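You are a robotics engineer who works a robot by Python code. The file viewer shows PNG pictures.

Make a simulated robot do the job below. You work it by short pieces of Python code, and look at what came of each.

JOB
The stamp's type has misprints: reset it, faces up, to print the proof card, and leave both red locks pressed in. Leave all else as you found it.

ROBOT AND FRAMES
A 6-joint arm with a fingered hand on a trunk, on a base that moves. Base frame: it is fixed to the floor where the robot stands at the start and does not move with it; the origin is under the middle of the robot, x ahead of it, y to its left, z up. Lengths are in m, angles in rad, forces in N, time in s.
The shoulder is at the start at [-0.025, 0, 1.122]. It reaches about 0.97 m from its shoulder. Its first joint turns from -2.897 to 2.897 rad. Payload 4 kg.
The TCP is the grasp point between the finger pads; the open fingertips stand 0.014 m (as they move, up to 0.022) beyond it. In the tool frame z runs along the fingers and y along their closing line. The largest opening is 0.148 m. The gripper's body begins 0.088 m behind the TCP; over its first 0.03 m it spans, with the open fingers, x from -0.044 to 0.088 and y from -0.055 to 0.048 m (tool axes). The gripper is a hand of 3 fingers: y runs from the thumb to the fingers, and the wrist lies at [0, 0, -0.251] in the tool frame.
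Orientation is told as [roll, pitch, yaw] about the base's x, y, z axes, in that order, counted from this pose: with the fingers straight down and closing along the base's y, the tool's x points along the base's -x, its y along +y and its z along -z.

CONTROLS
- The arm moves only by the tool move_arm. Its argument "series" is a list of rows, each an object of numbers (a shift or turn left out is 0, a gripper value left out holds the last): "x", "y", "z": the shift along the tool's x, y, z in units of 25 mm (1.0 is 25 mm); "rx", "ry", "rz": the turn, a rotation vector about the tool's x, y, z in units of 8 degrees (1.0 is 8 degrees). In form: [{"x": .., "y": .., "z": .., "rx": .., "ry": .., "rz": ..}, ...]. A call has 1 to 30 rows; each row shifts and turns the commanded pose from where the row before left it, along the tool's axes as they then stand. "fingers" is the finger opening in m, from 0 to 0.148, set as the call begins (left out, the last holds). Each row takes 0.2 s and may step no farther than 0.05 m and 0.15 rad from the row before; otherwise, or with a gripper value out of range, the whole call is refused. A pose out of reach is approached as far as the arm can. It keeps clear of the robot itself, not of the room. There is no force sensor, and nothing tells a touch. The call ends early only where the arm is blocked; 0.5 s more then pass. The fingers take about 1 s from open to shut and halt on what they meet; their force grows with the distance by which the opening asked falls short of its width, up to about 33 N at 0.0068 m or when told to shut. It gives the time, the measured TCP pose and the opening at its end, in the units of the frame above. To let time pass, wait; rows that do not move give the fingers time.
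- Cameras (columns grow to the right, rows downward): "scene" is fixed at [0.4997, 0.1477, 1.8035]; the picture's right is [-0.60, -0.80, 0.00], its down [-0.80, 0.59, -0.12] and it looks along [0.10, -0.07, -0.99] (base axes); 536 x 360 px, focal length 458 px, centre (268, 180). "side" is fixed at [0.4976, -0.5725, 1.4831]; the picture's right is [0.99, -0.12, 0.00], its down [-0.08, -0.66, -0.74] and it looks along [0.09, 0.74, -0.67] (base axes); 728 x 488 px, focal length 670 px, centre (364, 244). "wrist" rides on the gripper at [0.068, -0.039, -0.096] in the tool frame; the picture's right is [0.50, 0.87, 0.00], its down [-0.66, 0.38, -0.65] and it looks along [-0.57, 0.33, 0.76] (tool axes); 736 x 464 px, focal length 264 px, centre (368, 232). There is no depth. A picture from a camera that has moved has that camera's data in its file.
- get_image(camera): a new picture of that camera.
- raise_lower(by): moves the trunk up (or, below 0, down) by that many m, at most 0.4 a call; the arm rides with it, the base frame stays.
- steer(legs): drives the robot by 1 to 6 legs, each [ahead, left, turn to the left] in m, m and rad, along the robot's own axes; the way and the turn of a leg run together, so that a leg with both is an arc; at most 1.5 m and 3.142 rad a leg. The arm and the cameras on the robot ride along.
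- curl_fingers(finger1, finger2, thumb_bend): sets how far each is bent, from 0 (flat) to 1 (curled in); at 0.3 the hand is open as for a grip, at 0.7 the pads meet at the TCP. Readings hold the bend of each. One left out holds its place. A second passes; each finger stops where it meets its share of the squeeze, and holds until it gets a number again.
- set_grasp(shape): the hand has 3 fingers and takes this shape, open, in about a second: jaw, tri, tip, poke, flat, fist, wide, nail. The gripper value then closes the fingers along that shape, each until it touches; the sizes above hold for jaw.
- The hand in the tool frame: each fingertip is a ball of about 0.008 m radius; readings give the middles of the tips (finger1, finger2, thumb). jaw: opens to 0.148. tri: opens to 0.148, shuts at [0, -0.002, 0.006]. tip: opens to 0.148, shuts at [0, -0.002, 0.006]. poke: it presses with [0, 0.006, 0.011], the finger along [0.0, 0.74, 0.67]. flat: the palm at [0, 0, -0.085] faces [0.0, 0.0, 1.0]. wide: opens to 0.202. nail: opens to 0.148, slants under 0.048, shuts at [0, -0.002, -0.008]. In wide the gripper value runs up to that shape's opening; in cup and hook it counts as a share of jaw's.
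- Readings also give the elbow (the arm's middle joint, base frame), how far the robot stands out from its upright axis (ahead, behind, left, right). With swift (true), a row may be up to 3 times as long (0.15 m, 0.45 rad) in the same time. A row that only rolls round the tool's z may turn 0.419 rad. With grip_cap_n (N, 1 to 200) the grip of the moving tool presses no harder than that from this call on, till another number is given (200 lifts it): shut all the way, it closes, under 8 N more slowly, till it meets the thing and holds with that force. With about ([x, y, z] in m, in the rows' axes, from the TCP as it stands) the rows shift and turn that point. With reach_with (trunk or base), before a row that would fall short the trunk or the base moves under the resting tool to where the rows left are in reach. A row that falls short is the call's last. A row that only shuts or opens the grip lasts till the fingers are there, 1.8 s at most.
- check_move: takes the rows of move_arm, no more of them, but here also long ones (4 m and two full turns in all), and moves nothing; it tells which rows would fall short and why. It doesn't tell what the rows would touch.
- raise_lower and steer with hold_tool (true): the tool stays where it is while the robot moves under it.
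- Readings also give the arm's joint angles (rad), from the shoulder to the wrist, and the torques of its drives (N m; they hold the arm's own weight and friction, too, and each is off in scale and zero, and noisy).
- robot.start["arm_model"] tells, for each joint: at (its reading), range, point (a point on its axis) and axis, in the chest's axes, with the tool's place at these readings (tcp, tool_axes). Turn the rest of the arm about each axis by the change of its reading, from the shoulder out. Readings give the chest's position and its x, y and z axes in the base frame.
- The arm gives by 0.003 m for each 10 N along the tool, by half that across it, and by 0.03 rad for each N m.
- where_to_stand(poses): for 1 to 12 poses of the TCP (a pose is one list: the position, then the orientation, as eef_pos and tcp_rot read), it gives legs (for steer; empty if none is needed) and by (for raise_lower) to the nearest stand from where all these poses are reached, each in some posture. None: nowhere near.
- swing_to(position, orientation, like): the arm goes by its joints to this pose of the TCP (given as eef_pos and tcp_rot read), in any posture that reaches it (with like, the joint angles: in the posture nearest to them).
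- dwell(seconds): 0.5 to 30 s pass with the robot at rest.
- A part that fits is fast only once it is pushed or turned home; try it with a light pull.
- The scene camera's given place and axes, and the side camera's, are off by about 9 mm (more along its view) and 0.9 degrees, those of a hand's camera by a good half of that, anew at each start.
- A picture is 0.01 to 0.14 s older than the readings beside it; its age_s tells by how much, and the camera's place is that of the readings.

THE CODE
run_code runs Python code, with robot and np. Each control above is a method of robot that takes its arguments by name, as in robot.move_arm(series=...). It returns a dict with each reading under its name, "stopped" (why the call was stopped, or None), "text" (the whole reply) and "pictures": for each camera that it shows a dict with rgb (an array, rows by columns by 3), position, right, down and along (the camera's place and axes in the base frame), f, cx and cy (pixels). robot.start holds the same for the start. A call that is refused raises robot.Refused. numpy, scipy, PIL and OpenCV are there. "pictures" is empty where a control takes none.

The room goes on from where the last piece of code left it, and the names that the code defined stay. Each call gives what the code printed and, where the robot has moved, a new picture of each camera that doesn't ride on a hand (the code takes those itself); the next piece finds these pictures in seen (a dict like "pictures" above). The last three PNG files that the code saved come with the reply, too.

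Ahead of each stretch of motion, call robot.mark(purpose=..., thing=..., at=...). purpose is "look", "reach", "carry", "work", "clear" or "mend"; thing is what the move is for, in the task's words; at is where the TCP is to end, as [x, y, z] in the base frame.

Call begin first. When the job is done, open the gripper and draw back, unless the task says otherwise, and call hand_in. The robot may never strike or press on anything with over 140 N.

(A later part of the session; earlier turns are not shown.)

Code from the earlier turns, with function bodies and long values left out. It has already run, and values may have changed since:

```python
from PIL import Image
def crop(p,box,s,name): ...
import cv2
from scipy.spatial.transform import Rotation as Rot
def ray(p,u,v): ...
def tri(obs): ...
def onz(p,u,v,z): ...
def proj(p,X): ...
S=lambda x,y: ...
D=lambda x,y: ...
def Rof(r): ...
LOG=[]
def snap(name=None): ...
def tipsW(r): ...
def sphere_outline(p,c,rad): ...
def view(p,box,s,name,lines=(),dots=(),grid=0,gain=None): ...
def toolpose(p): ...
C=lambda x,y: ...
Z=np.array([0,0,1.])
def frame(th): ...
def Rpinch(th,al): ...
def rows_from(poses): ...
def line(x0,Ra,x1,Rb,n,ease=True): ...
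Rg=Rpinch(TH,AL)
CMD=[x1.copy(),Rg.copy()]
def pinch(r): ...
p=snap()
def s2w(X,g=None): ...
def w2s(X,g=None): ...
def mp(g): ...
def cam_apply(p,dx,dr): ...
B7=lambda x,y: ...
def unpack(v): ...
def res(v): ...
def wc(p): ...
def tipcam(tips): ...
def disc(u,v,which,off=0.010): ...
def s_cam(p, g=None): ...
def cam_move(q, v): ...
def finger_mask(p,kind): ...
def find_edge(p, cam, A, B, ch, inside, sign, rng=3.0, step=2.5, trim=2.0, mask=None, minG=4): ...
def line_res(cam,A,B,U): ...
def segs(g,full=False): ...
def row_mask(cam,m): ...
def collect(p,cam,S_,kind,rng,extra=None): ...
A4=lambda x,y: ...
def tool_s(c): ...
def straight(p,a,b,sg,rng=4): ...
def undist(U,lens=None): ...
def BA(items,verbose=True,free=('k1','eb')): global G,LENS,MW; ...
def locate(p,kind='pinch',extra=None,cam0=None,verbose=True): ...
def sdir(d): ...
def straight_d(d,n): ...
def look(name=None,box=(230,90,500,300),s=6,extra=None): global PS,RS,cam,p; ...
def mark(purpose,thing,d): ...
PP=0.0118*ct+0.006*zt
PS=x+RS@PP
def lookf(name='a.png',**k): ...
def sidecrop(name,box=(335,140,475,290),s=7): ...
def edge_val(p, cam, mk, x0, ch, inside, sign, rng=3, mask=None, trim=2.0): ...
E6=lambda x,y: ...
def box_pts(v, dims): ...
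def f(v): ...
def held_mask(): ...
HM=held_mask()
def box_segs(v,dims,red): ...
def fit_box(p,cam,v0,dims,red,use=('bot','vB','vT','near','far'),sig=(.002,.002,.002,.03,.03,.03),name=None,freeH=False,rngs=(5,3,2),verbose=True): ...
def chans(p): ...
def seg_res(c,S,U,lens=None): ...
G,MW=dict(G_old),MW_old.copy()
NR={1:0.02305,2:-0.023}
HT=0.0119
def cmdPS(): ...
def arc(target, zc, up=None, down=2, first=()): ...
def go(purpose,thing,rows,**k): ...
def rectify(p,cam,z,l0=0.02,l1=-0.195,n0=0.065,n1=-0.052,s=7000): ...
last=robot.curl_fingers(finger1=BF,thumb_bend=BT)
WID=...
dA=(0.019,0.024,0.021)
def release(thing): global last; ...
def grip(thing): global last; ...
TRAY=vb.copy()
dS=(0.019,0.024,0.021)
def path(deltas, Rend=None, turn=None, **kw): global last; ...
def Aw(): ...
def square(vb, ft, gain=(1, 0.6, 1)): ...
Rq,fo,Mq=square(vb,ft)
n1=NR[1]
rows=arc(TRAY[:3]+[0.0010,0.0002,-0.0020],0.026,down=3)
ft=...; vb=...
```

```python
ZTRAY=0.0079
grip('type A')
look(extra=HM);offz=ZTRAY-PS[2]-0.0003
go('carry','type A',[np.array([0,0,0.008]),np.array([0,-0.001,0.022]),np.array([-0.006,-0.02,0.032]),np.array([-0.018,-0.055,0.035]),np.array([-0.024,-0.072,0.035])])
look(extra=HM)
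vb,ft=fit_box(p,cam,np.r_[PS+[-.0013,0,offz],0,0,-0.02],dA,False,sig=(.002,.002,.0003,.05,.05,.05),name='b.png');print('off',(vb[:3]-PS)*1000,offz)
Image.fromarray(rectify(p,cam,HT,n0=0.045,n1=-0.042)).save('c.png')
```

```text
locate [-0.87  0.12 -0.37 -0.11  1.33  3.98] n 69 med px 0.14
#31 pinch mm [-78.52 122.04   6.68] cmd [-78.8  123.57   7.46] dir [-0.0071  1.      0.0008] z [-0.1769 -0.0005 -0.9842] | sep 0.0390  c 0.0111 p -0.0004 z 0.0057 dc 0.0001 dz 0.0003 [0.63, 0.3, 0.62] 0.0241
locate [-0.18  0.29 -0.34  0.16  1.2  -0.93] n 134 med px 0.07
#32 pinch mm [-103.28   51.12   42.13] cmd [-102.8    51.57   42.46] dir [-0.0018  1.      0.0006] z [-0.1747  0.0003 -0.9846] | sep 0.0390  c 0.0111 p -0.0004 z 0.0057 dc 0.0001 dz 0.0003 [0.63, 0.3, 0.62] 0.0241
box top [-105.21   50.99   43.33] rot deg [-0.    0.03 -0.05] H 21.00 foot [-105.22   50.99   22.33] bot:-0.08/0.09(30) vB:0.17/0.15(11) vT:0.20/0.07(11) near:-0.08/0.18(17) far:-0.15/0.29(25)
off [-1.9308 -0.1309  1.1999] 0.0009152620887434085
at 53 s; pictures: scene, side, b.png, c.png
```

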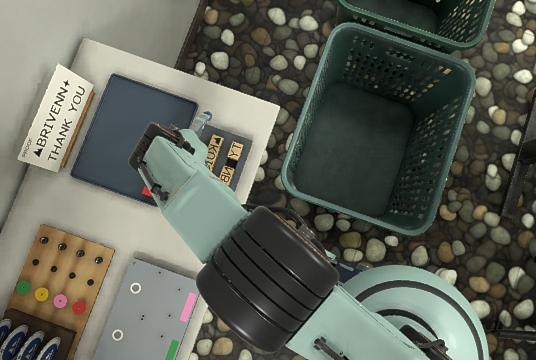

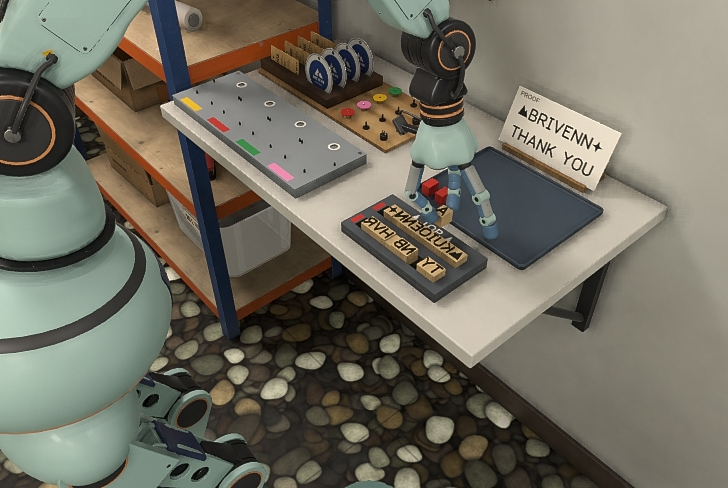

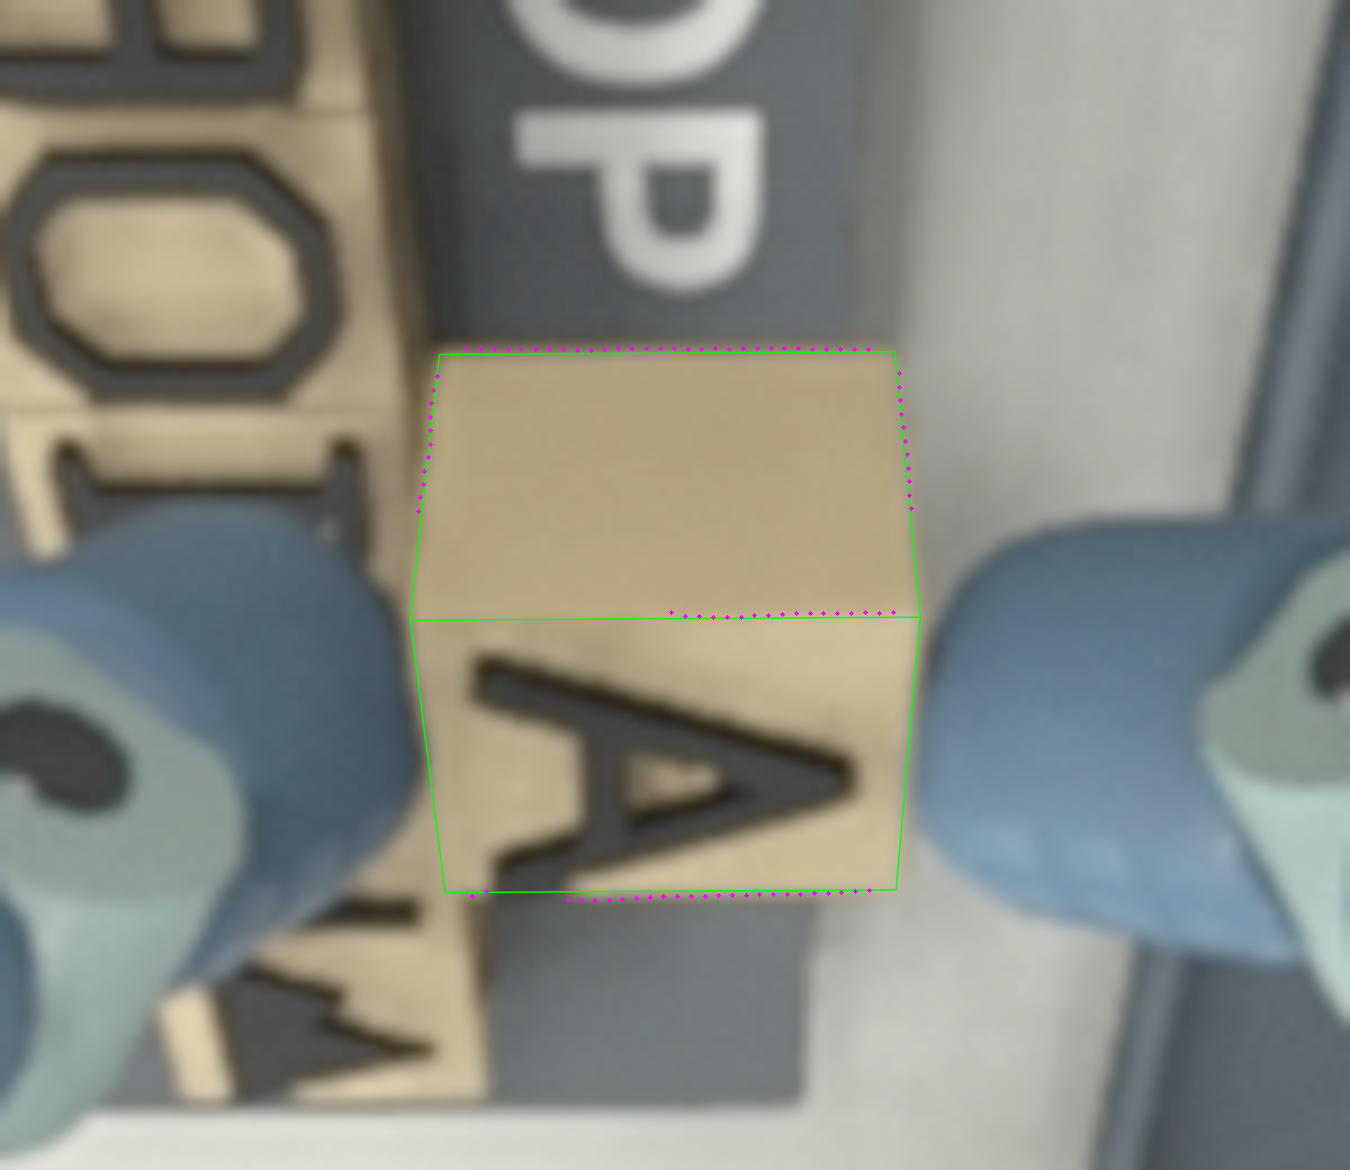

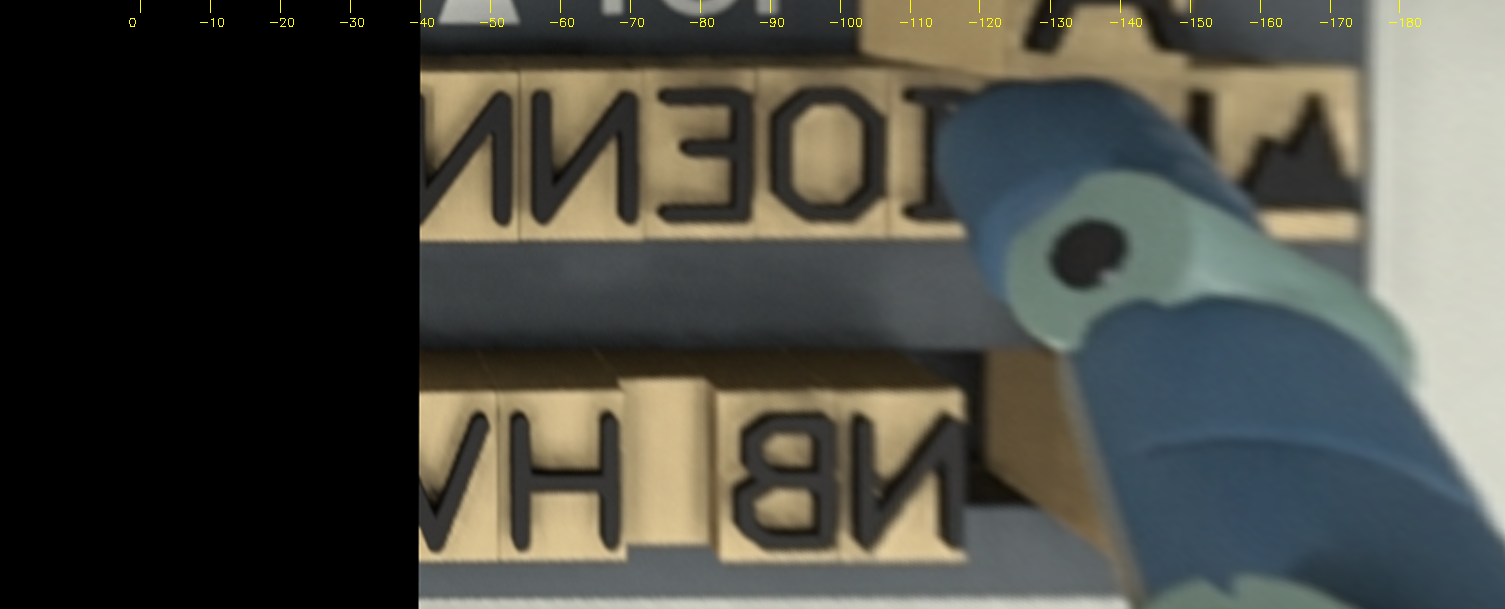

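```python
n2=NR[2];ZF=-0.0091
def far_edge(l0,n,a=-.011,b=.011,z=HT,ch='RB'): return edge_val(p,cam,lambda x:((x,n+a,z),(x,n+b,z)),l0,ch,(l0+.008,n,z),1,trim=1.)
def foot_edge(l0,n,a=-.011,b=.011): return edge_val(p,cam,lambda x:((x,n+a,ZF),(x,n+b,ZF)),l0,'RB',(l0,n,0.005),1,trim=1.)
def near_edge(l0,n,a=-.011,b=.011,z=HT): return edge_val(p,cam,lambda x:((x,n+a,z),(x,n+b,z)),l0,'R',(l0-.008,n,z),1,trim=1.)
print('N far',far_edge(-0.1178,n2,.0095,.012),far_edge(-0.1178,n2,-.012,-.010),'Y foot',foot_edge(-0.139,n2,-.011,0.002))
Rq,fo,Mq=square(vb,ft);print(fo)
ERR=np.array([0.0014,-0.0005,-0.0004])
rows=arc(np.array([-0.1284,n2,0.0165])-fo,0.042,down=2);print(np.round((np.array(rows)+cmdPS())*1000,1))
go('carry','type A',rows,Rend=Rq,turn=(0,3))
look(extra=HM);print('act-cmd',(PS-cmdPS())*1000)
vb,ft=fit_box(p,cam,np.r_[PS+fo+[0,0,0.021],0,0,0],dA,False,sig=(.0005,.001,.0002,.015,.015,.015),name='b.png',use=('bot','vB','vT','near'));print('foot pred',(PS+fo)*1000)
def groove(row,l0,l1): return [proj(cam,np.array([[l0,NR[row]+s*0.01267,0],[l1,NR[row]+s*0.01267,0]])) for s in(-1,1)]
view(p,(270,90,460,260),7,'a.png',gain=0.6,lines=groove(2,-0.10,-0.15))
sidecrop('c.png',box=(370,190,490,300),s=9)
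```

```text
N far (np.float64(-117.48), 2) (np.float64(-117.5), 2) Y foot (np.float64(-138.95), 12)
[-0.0019 -0.0001 -0.0198]
[[-106.5   40.7   47.9]
 [-115.3   14.6   50.2]
 [-124.2  -11.5   47.9]
 [-127.9  -22.4   45.9]
 [-127.9  -22.4   40.1]
 [-127.9  -22.4   36.7]]
locate [ 0.11 -0.84 -0.16  1.39 -1.51  0.38] n 154 med px 0.07
#33 pinch mm [-128.02  -22.6    37.11] cmd [-127.86  -22.37   36.7 ] dir [-0.0036  1.      0.0003] z [-0.1748 -0.0003 -0.9846] | sep 0.0390  c 0.0111 p -0.0004 z 0.0057 dc 0.0001 dz 0.0003 [0.63, 0.3, 0.62] 0.0241
act-cmd [-0.1598 -0.2366  0.4125]
box top [-129.9   -22.62   38.5 ] rot deg [-0.1  -0.91 -0.02] H 21.00 foot [-129.57  -22.66   17.5 ] bot:0.00/0.08(30) vB:-0.07/0.06(11) vT:-0.07/0.04(11) near:0.00/0.10(20)
foot pred [-129.9598  -22.7366   17.3125]
at 55 s; pictures: scene, side, b.png, a.png, c.png
```

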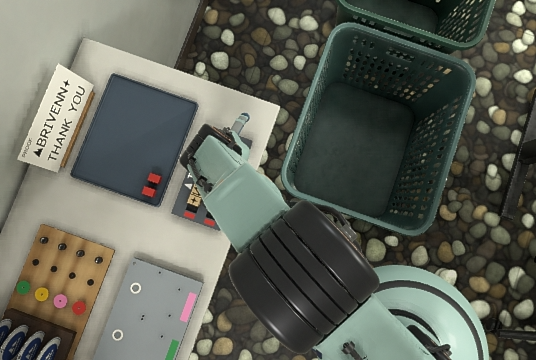

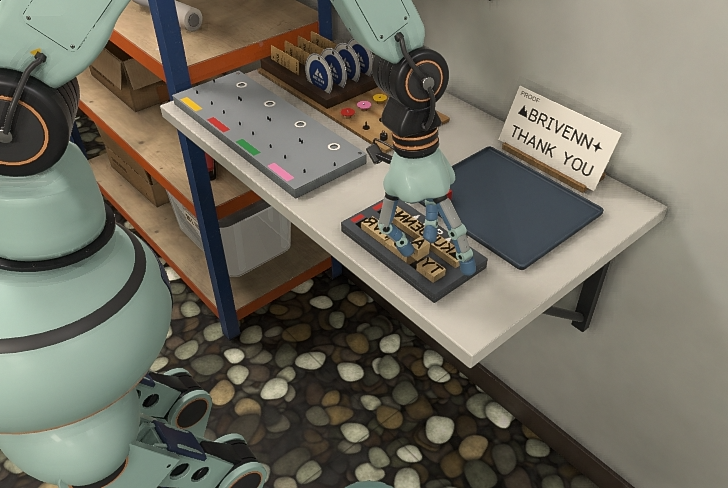

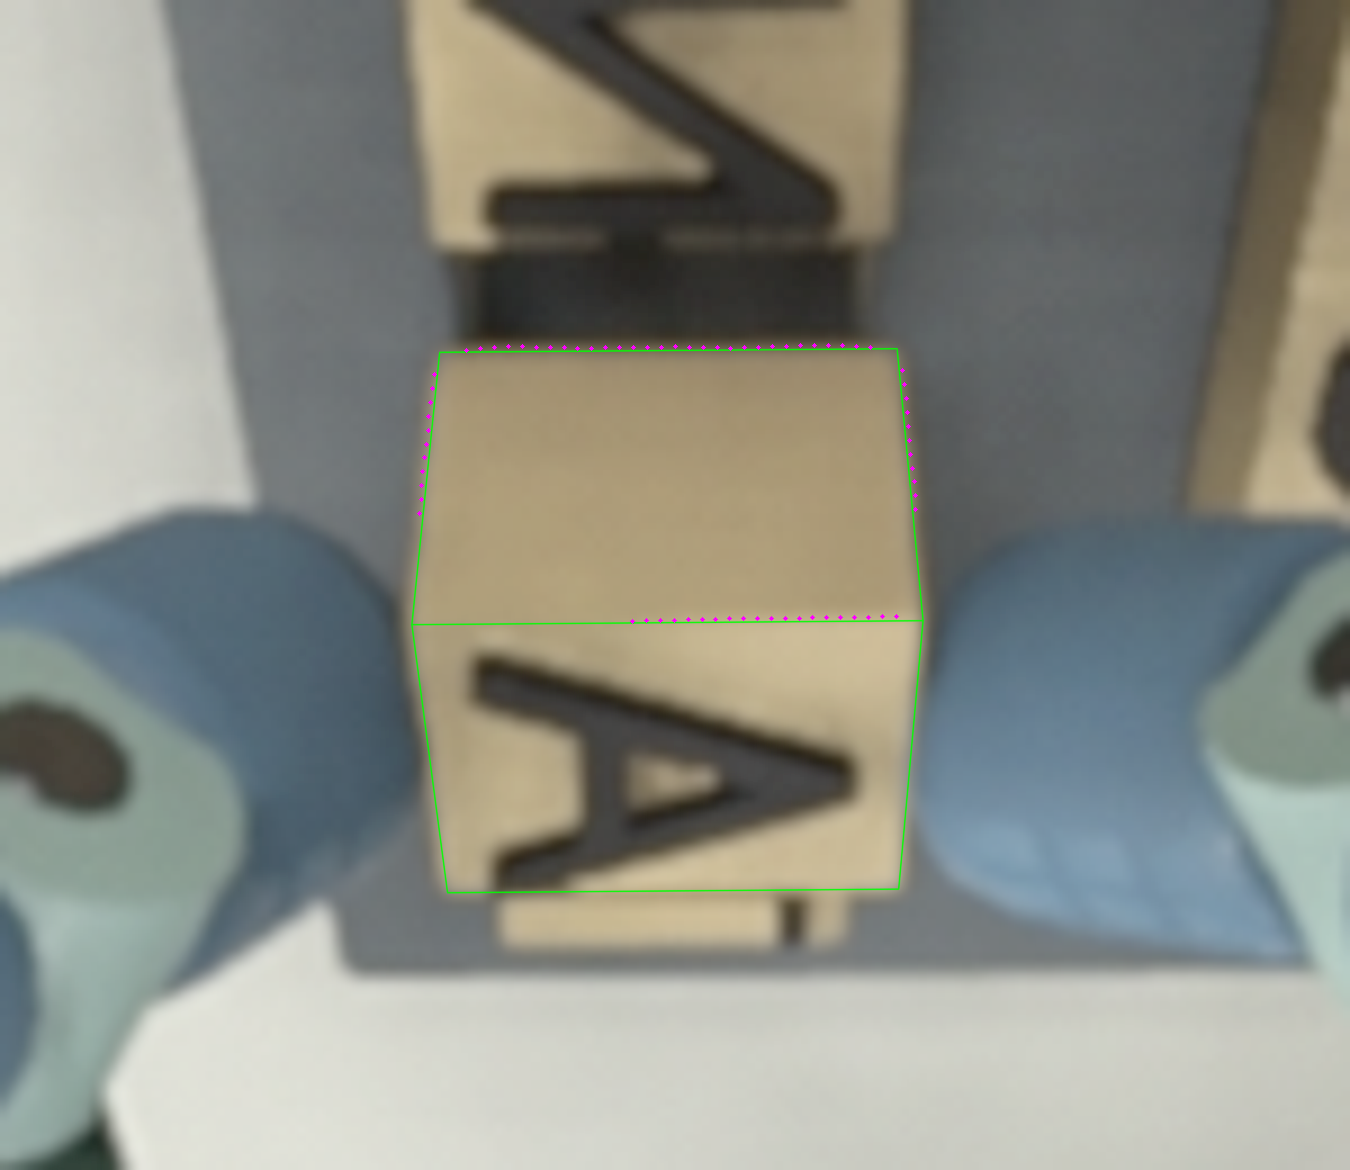

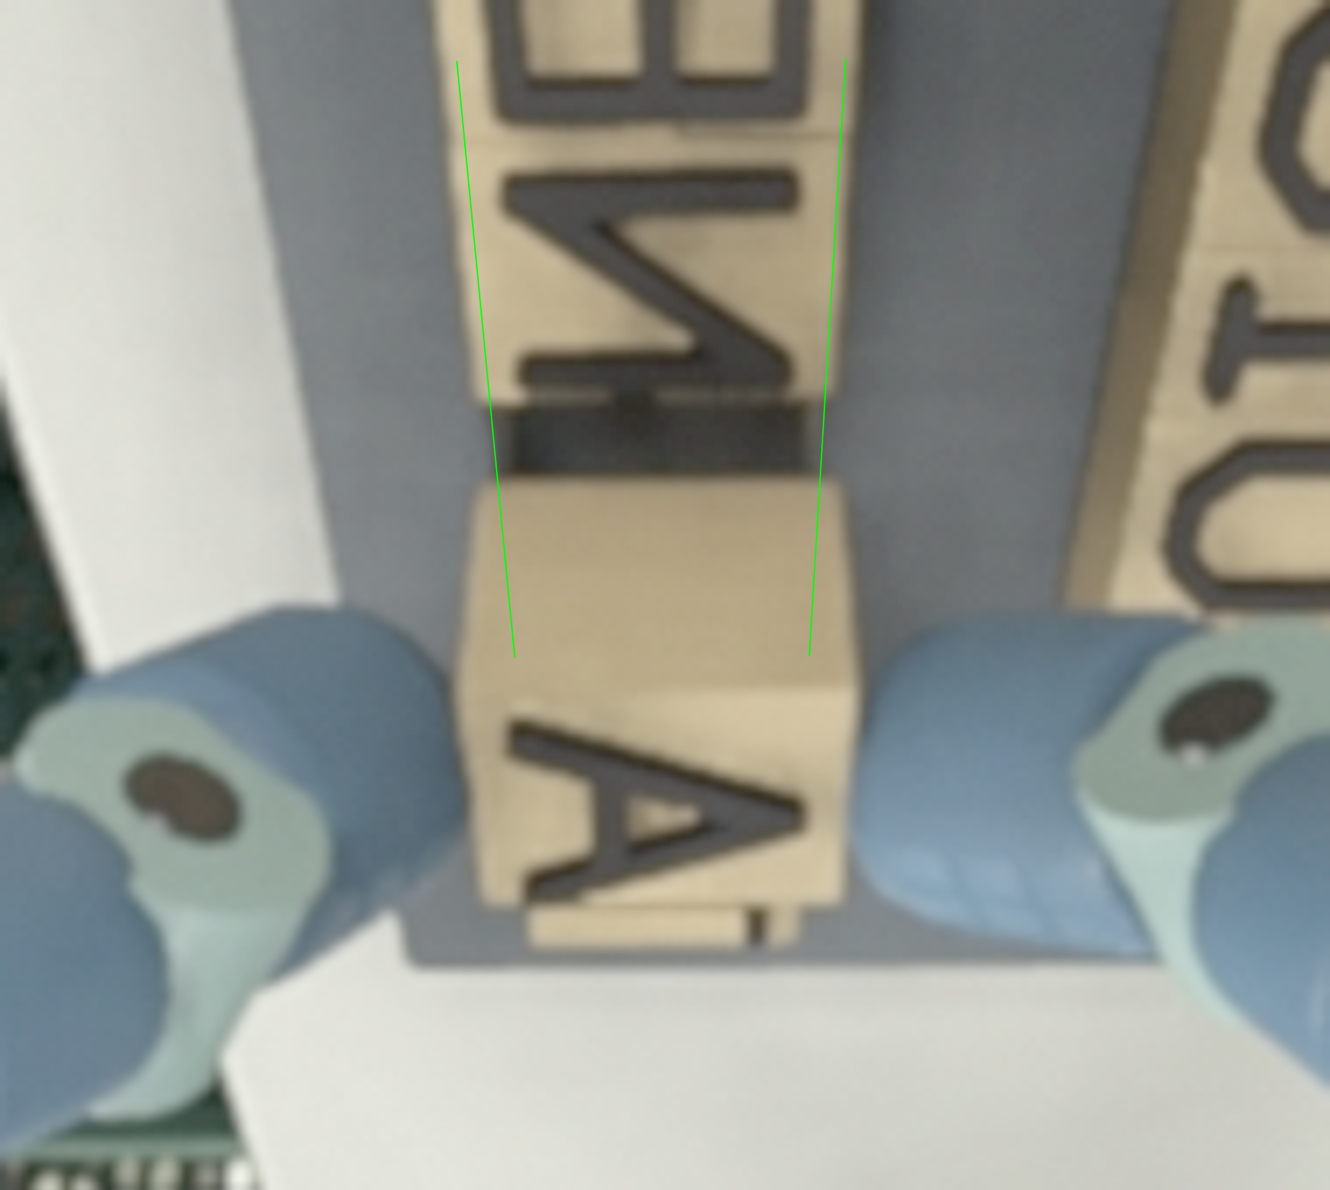

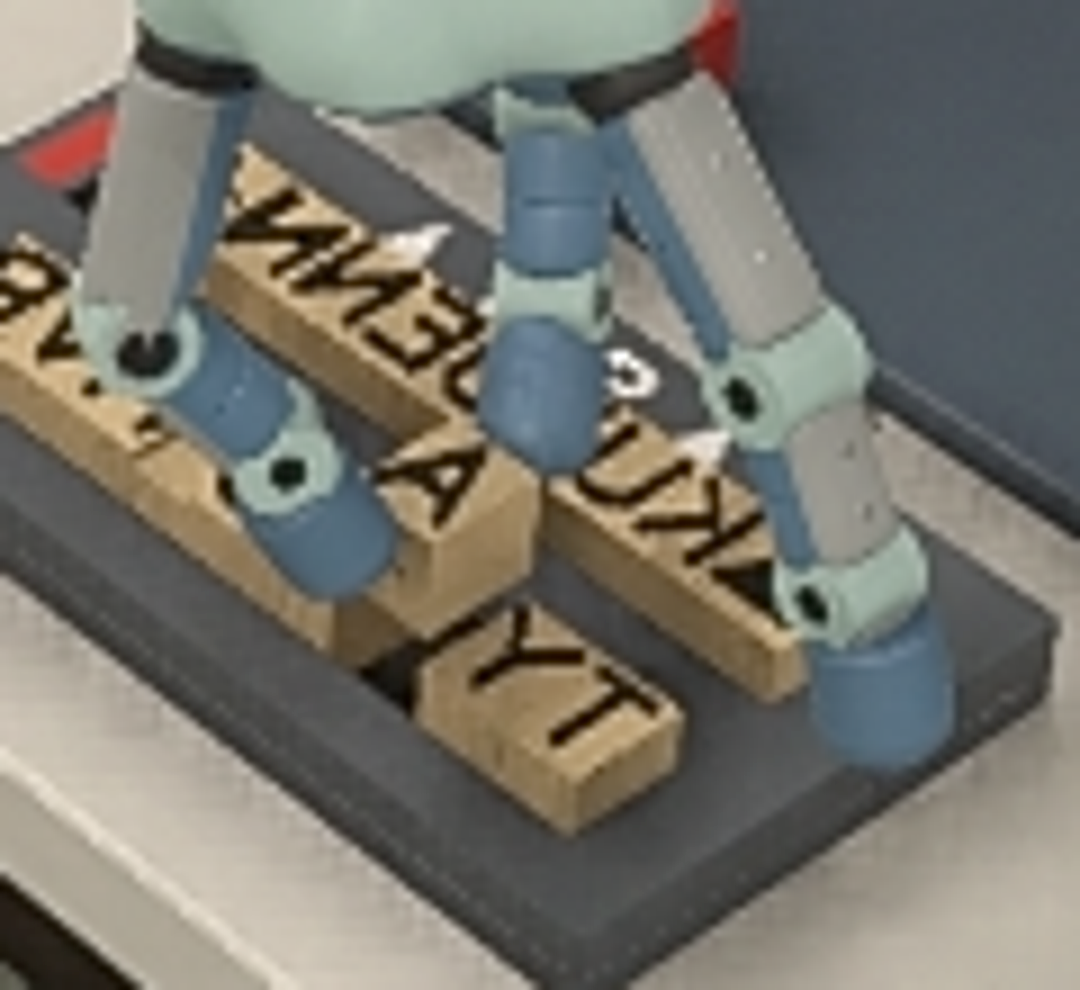

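```python
for i in (19,21,27):
    q_=LOG[i]['pic'];c_=LOG[i]['cam']
    print(i,edge_val(q_,c_,lambda x:((-.001,x,0),(-.012,x,0)),n2-.0125,'Y',(-.005,n2,0),-1),edge_val(q_,c_,lambda x:((-.001,x,0),(-.012,x,0)),n2+.0125,'Y',(-.005,n2,0),-1))
print('N far',far_edge(-0.1178,n2,.0090,.012),far_edge(-0.1178,n2,-.012,-.009))
foot=(ft+PS+fo)/2;fo=foot-PS
d=np.array([-0.1282,n2,0.0030])-foot;d[0]+=0.0002;print(d)
go('carry','type A',[d*[1,1,0.12],d*[1,1,0.4],d*[1,1,0.8],d])
look(extra=HM);print('act-cmd',(PS-cmdPS())*1000,'foot pred',(PS+fo)*1000)
ref=LOG[-2]['pic']
def slip(ref,p,box=(342,186,392,218)):
    a=ref['rgb'][box[1]:box[3],box[0]:box[2]].mean(2).astype(np.float32);b=p['rgb'].mean(2).astype(np.float32)
    Wm=np.array([[1,0,box[0]],[0,1,box[1]]],np.float32)
    try: cc,Wm=cv2.findTransformECC(a,b,Wm,cv2.MOTION_EUCLIDEAN,(3,100,1e-5),None,3)
    except cv2.error: print('slip: no match');return None
    c=np.array([(box[2]-box[0])/2,(box[3]-box[1])/2]);d=Wm[:,:2]@c+Wm[:,2]-c-box[:2]
    print('slip px',d.round(2),'deg %.2f cc %.3f'%(np.degrees(np.arctan2(Wm[1,0],Wm[0,0])),cc));return d
slip(ref,p)
view(p,(270,90,460,260),7,'a.png',gain=0.6,lines=groove(2,-0.10,-0.15))
```

```text
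19 (np.float64(-35.58), 15) (np.float64(-10.44), 14)
21 (np.float64(-35.54), 16) (np.float64(-10.41), 15)
27 (np.float64(-35.56), 13) (np.float64(-10.44), 11)
N far (np.float64(-117.23), 3) (np.float64(-117.56), 3)
[ 0.0018 -0.0003 -0.0144]
locate [-0.09 -0.04  0.64 -1.64 -0.82 -0.08] n 134 med px 0.06
#34 pinch mm [-125.46  -22.94   22.45] cmd [-126.1   -22.67   22.29] dir [-0.0031  1.     -0.0001] z [-0.1752 -0.0006 -0.9845] | sep 0.0390  c 0.0111 p -0.0004 z 0.0057 dc 0.0001 dz 0.0003 [0.63, 0.3, 0.62] 0.0241
act-cmd [ 0.6444 -0.2733  0.1579] foot pred [-127.1958  -23.0367    2.7454]
slip px [-0.08  0.04] deg 0.17 cc 0.993
at 56 s; pictures: scene, side, a.png
```

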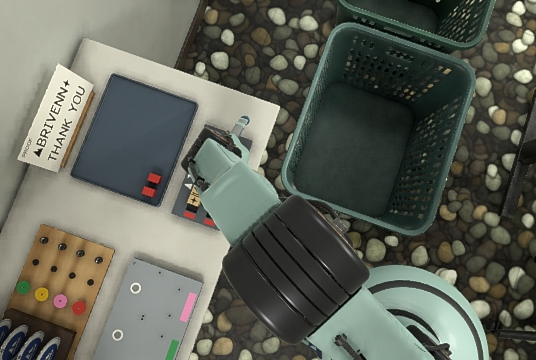

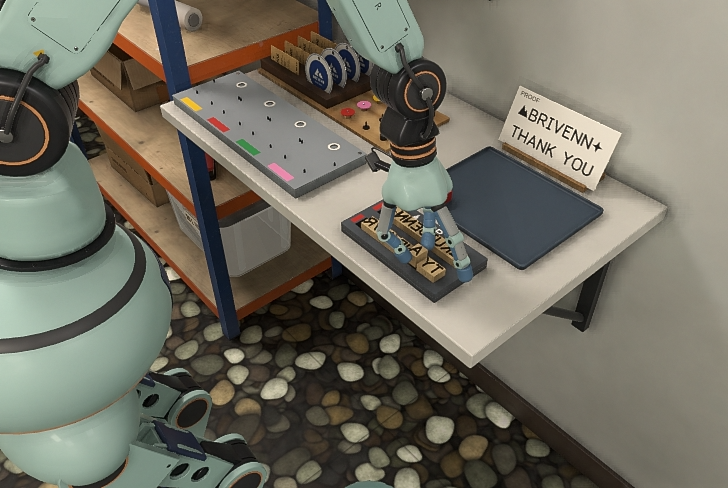

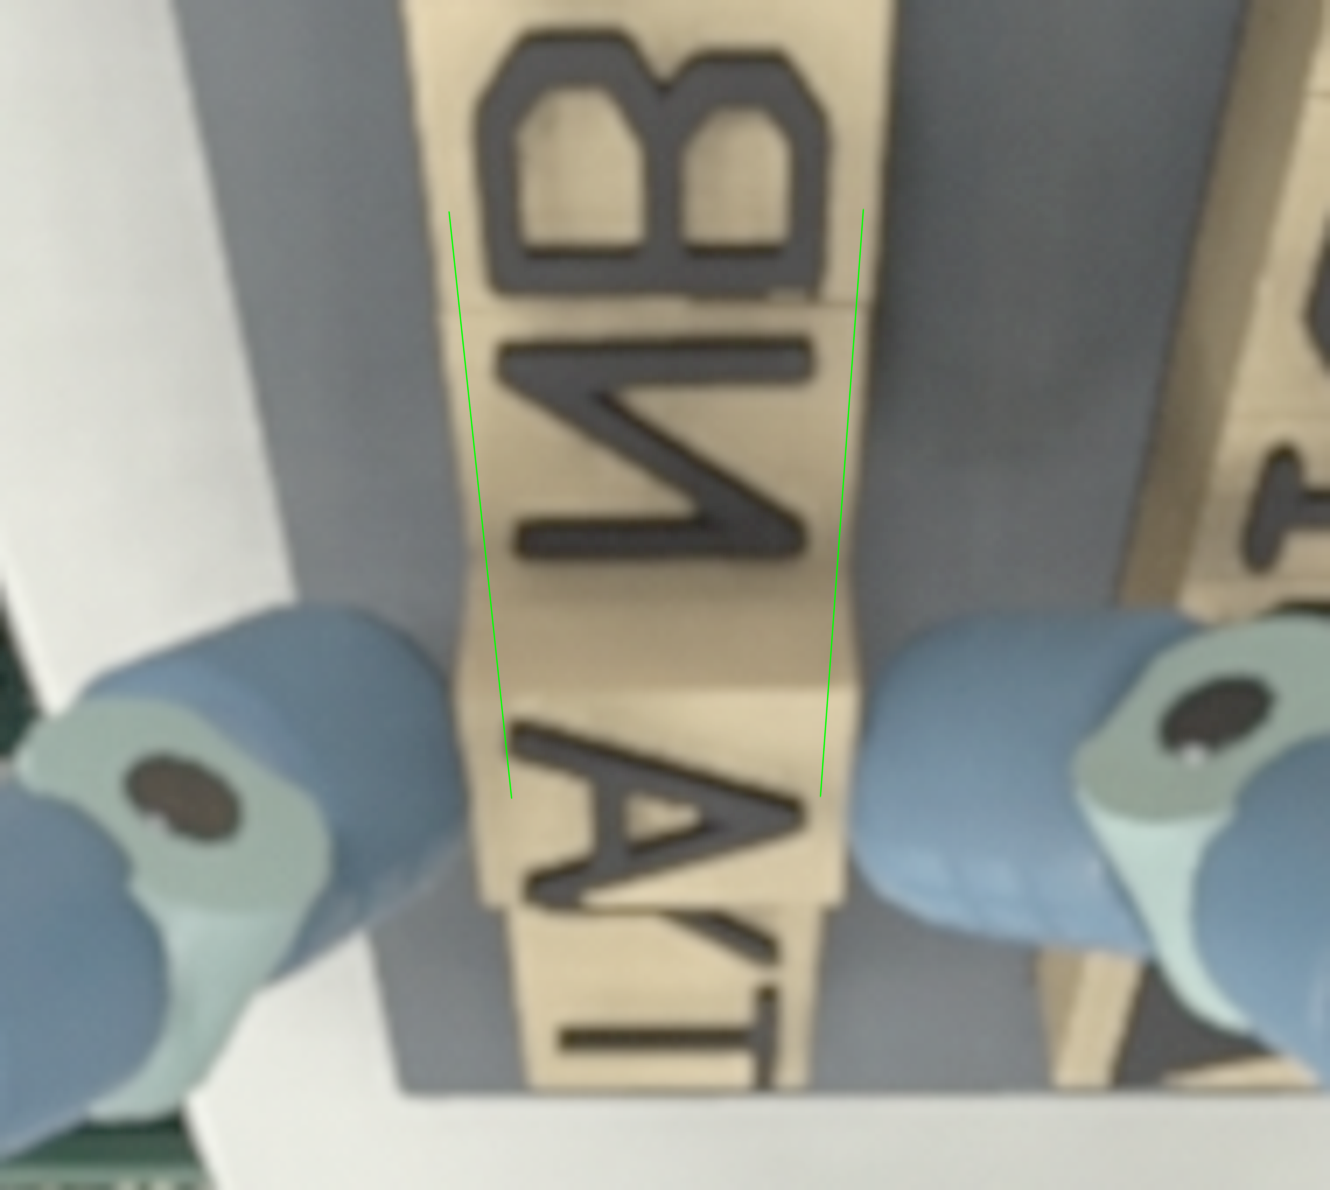

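```python
d=np.array([-0.1278,n2,ZF+0.0001])-(PS+fo);print(d)
go('carry','type A',[d*[1,1,0.3],d*[1,1,0.65],d*[1,1,0.9],d])
look(extra=HM);print('act-cmd',(PS-cmdPS())*1000,'foot pred',(PS+fo)*1000);dd=slip(ref,p)
assert dd is not None and np.abs(dd).max()<2.5
release('type A')
look(extra=HM);view(p,(230,90,500,300),5,'a.png',gain=0.8)
Image.fromarray(rectify(p,cam,HT,n0=0.045,n1=-0.042)).save('c.png')
```

```text
[-0.0006  0.     -0.0117]
locate [-0.74 -0.37 -0.19 -0.21 -1.05  0.54] n 141 med px 0.05
#35 pinch mm [-126.26  -22.49   10.59] cmd [-126.71  -22.63   10.55] dir [-0.0027  1.     -0.001 ] z [-0.1748 -0.0014 -0.9846] | sep 0.0390  c 0.0111 p -0.0004 z 0.0057 dc 0.0001 dz 0.0003 [0.63, 0.3, 0.62] 0.0241
act-cmd [0.4428 0.1382 0.041 ] foot pred [-128.0016  -22.5885   -9.1169]
slip px [0.02 0.31] deg 0.38 cc 0.937
locate [-0.65 -0.42 -0.23  0.35 -0.55  0.5 ] n 142 med px 0.04
#36 pinch mm [-126.25  -22.61   10.59] cmd [-126.71  -22.63   10.55] dir [-0.003  1.    -0.   ] z [-0.1752 -0.0005 -0.9845] | sep 0.0451  c 0.0134 p -0.0017 z 0.0059 dc -0.0009 dz 0.0008 [0.61, 0.3, 0.6] 0.0295
at 58 s; pictures: scene, side, a.png, c.png
```

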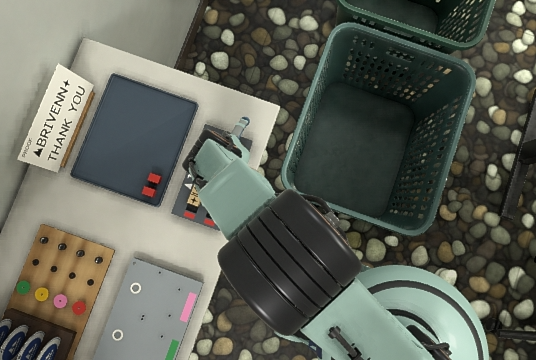

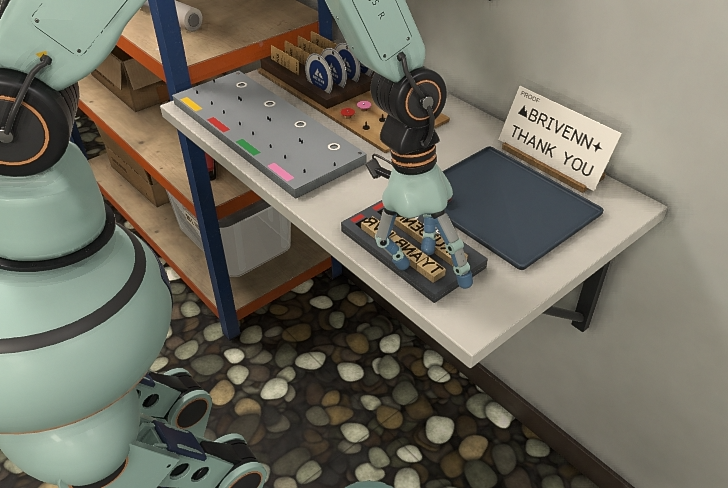

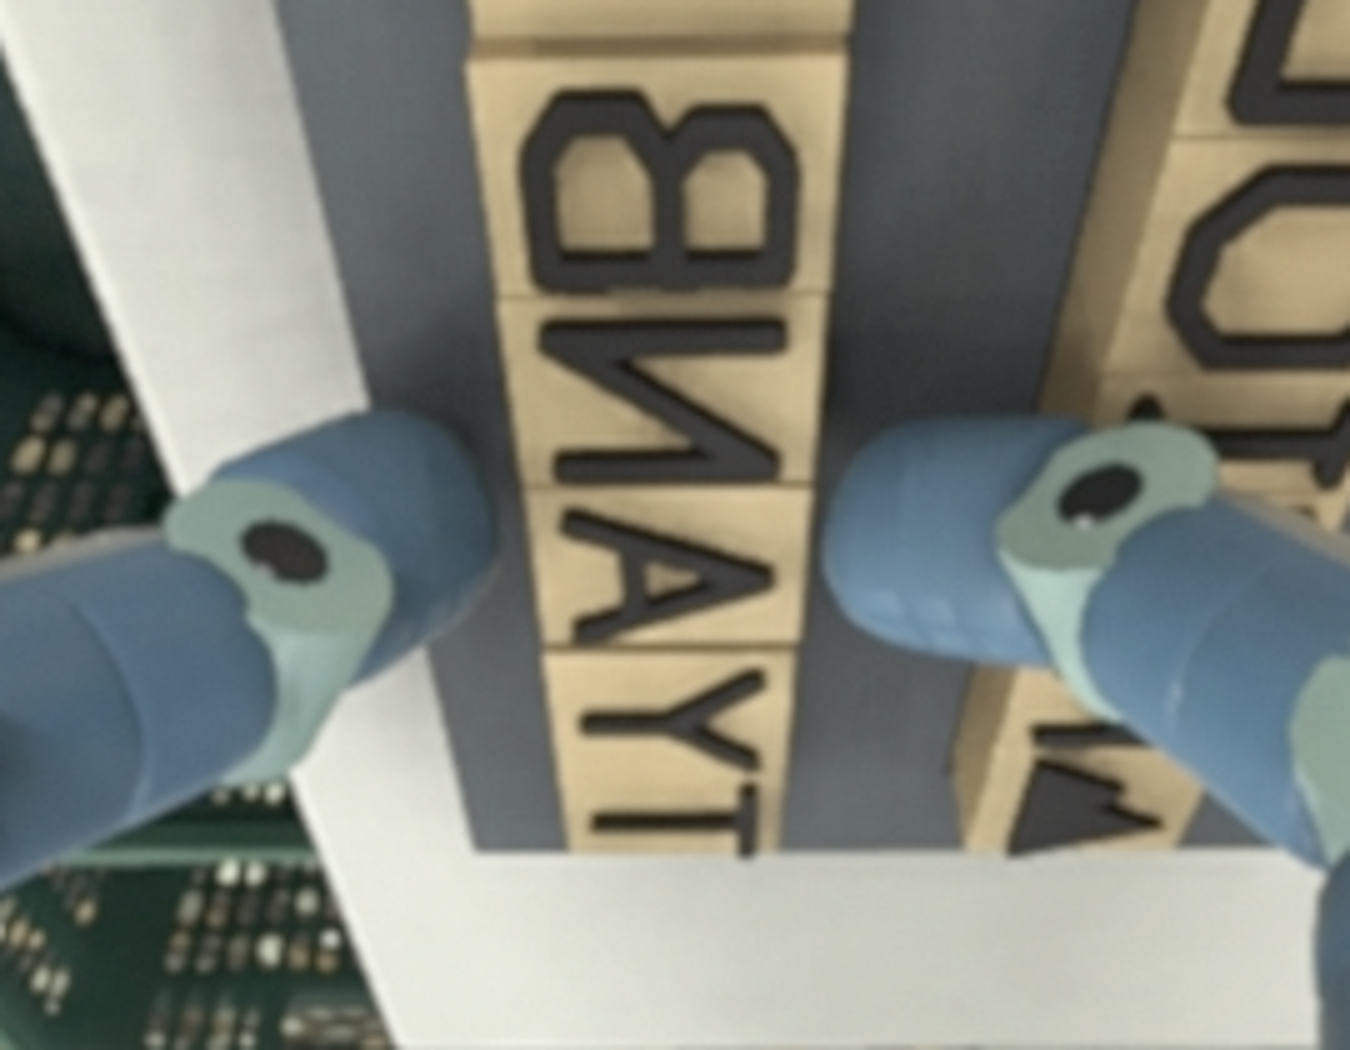

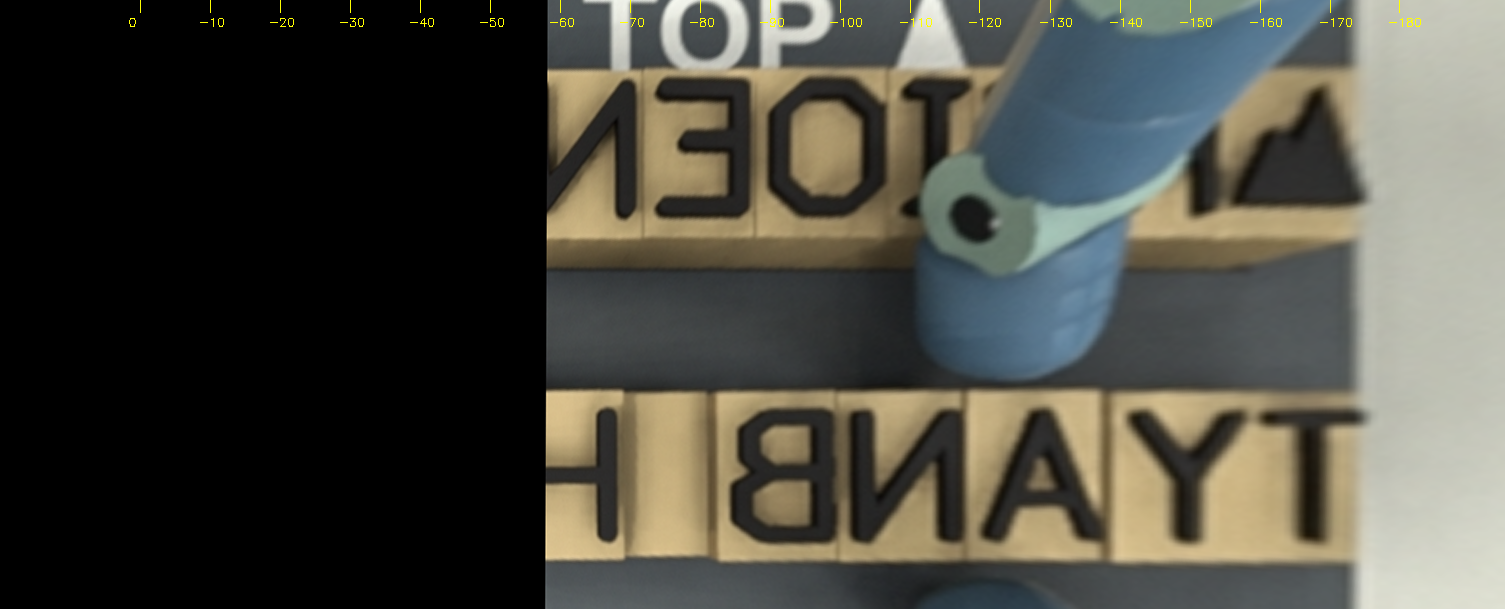

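```python
BT,BF=0.631,0.639
def slide_to(thing,l,row,z=0.0104):
    d=np.array([l+0.0016,NR[row]+0.0001,z])-PS;n=int(max(3,np.ceil(abs(d[0])/0.02)+2));t=np.arange(1,n+1)/n
    rows=[d*(0.5-0.5*np.cos(np.pi*min(1,s*n/(n-0.6))))+[0,0,0.004*np.sin(np.pi*s)] for s in t]
    go('reach',thing,rows,Rend=Rg)
    look(extra=HM);print('act-cmd',(PS-cmdPS())*1000,'off',(np.array([l,NR[row],HT])-PS)*1000)
slide_to('type Y',-0.1483,2)
view(p,(230,90,500,300),5,'a.png',gain=0.8)
Image.fromarray(rectify(p,cam,HT,n0=0.045,n1=-0.042)).save('c.png')
```

```text
locate [-0.2  -0.38 -0.38 -0.3   0.71 -0.94] n 145 med px 0.05
#37 pinch mm [-146.8   -23.69   10.24] cmd [-147.16  -22.92   10.36] dir [-0.0033  1.      0.    ] z [-0.1752 -0.0006 -0.9845] | sep 0.0436  c 0.0130 p -0.0009 z 0.0061 dc -0.0000 dz 0.0004 [0.61, 0.3, 0.6] 0.0291
act-cmd [ 0.3626 -0.7669 -0.1191] off [-1.5045  0.686   1.6601]
at 59 s; pictures: scene, side, a.png, c.png
```

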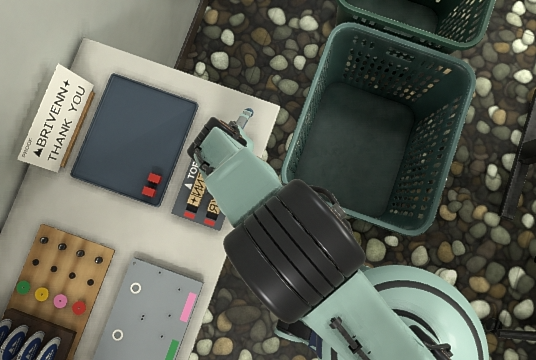

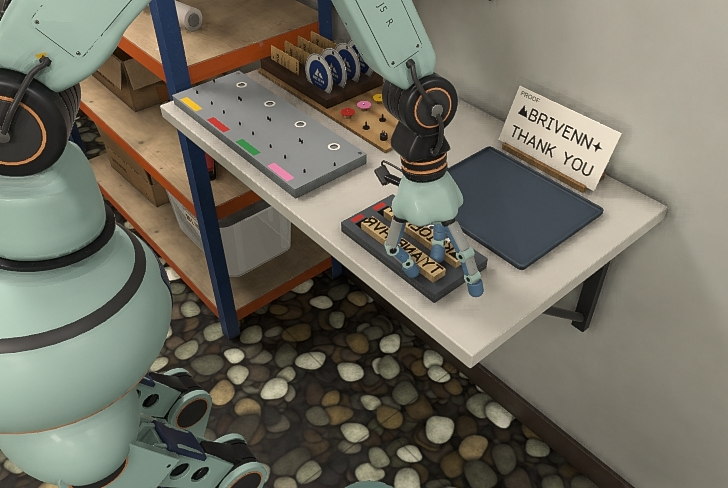

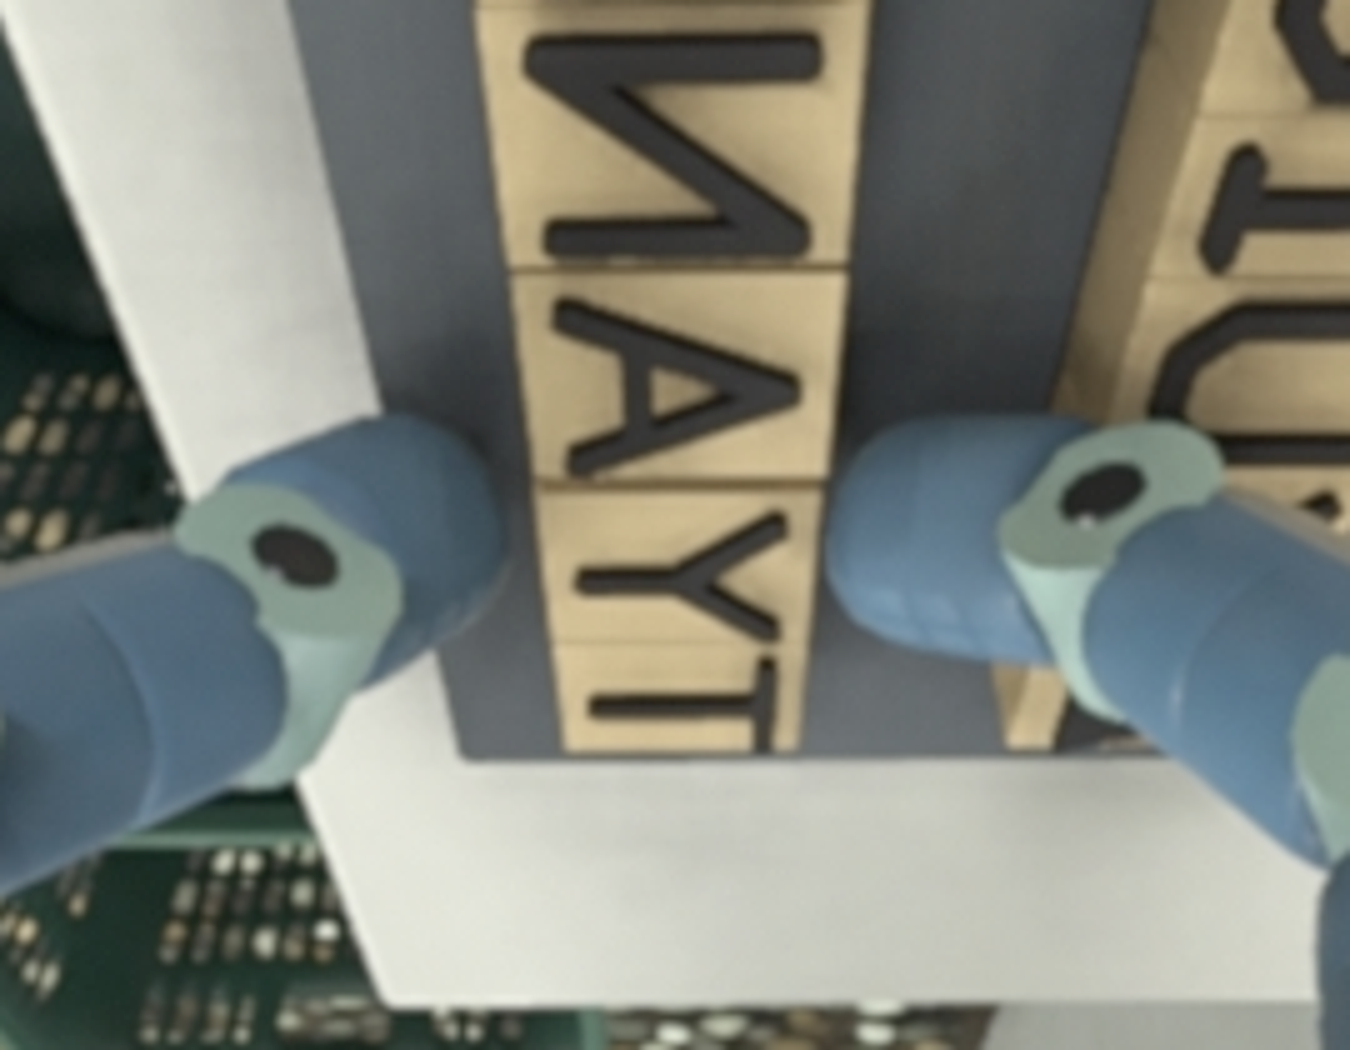

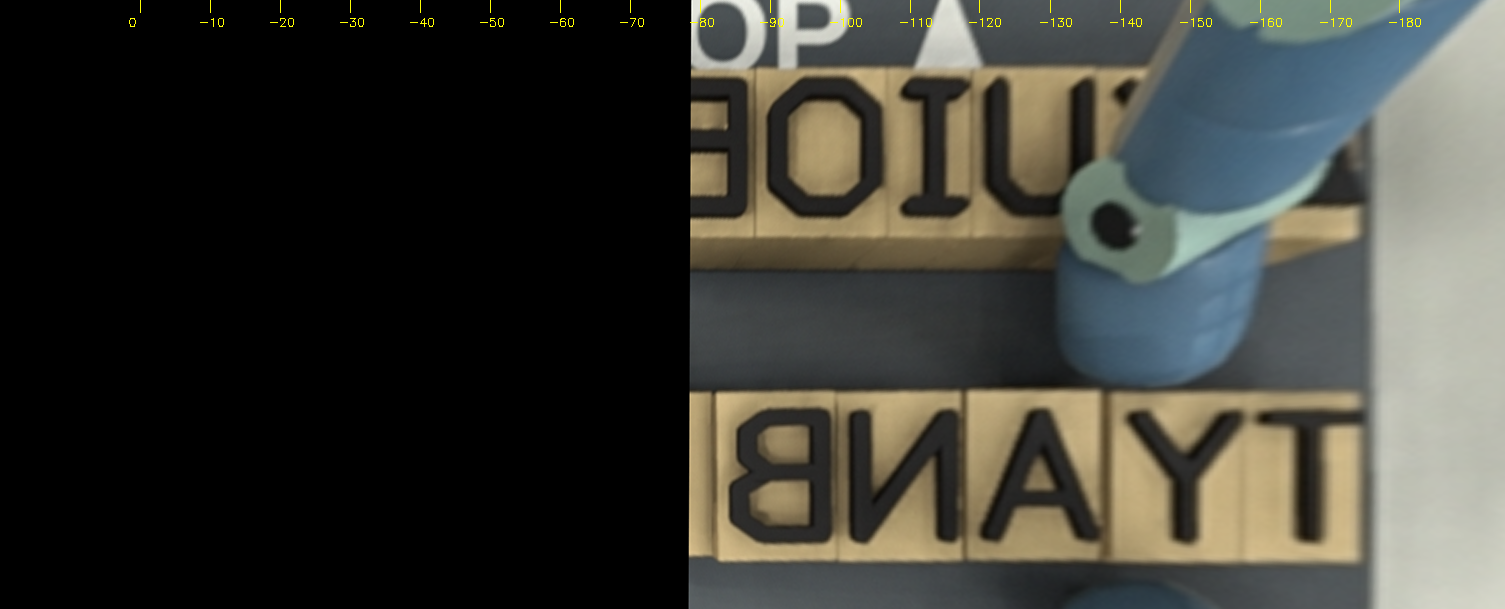

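```python
def wiggle(push):
    # rows that shove the neighbours along the row, then come back to the gap's middle
    back=push-np.sign(push)*0.0017
    return [(push*0.55,0,0.0003),(push,0,0.0005),(back,0,0.003)]
def dims(k): return (WID[k],0.024,0.021)
def grip_row(thing):
    global offz
    grip(thing);look(extra=HM);offz=HT-PS[2]-0.0002
    assert 0.019<last['gripper_width']<0.0255
def to_tray(thing,k,first,lt=-0.085):
    global ERR,TRAY,vb
    ERR=np.array([0.0003,-0.0011,-0.0010])
    rows=arc(np.array([lt+0.0015,0.1225,ZTRAY-offz-0.0002]),0.039,down=3,first=first)
    go('carry',thing,rows)
    look(extra=HM);print('act-cmd',(PS-cmdPS())*1000)
    vb,ft=fit_box(p,cam,np.r_[PS+[-.0015,0,offz],0,0,0],dims(k),False,sig=(.002,.002,.001,.05,.05,.05),name='b.png');print('off',(vb[:3]-PS)*1000,offz)
    assert abs(vb[2]-ZTRAY)<0.002 and np.abs(vb[3:]).max()<0.12
    release(thing);look(extra=HM)
    vb,ft=fit_box(p,cam,np.r_[vb[:3],0,0,vb[5]],dims(k),False,use=('bot','vB','vT','near','far','tB','tT'),sig=(.003,.003,.003,.003,.003,.05),name='b.png')
    TRAY=vb.copy()
WID.update(Y=0.0187,H=0.018,N=0.018,O=0.019,U=0.018,B=0.017)
grip_row('type Y');view(p,(230,90,500,300),4,'a.png',gain=0.8)
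to_tray('type Y','Y',wiggle(0.0043))
sidecrop('c.png',box=(330,160,500,300),s=7)
```

```text
locate [-0.07 -0.34 -0.38 -0.66  0.9  -0.73] n 144 med px 0.05
#38 pinch mm [-146.5   -23.77   10.46] cmd [-147.16  -22.92   10.36] dir [-0.0032  1.     -0.0001] z [-0.1756 -0.0007 -0.9845] | sep 0.0356  c 0.0103 p 0.0005 z 0.0053 dc 0.0009 dz 0.0000 [0.63, 0.3, 0.63] 0.0214
locate [-1.2  -0.8  -0.28 -0.59  2.26  4.51] n 73 med px 0.12
#39 pinch mm [-83.61 122.56   5.24] cmd [-83.8  123.6    7.46] dir [-0.0089  1.     -0.0018] z [-0.1777 -0.0033 -0.9841] | sep 0.0359  c 0.0094 p 0.0007 z 0.0049 dc -0.0010 dz -0.0007 [0.64, 0.3, 0.63] 0.021
act-cmd [ 0.1897 -1.0432 -2.2224]
box top [-87.12 123.53   7.94] rot deg [ 0.69 -0.02  2.98] H 21.00 foot [-87.12 123.79 -13.06] bot:0.03/0.08(30) vB:-0.05/0.06(11) vT:-0.07/0.11(11) near:0.01/0.09(34) far:0.04/0.16(30)
off [-3.51    0.977   2.6963] 0.0012350290189072845
locate [-1.09 -0.7   0.12 -0.79  0.87  3.2 ] n 71 med px 0.13
#40 pinch mm [-83.27 122.87   5.5 ] cmd [-83.8  123.6    7.46] dir [-0.0075  1.     -0.0013] z [-0.1761 -0.0026 -0.9844] | sep 0.0460  c 0.0128 p -0.0005 z 0.0061 dc 0.0001 dz -0.0008 [0.61, 0.3, 0.59] 0.0303
box top [-85.45 122.79   8.33] rot deg [ 0.05 -0.07  4.  ] H 21.00 foot [-85.42 122.81 -12.67] bot:0.06/0.06(30) vB:0.06/0.10(11) vT:-0.04/0.08(11) near:0.03/0.12(35) far:0.25/0.22(30) tB:-0.37/0.10(16) tT:-0.25/0.09(16)
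at 64 s; pictures: scene, side, a.png, b.png, c.png
```

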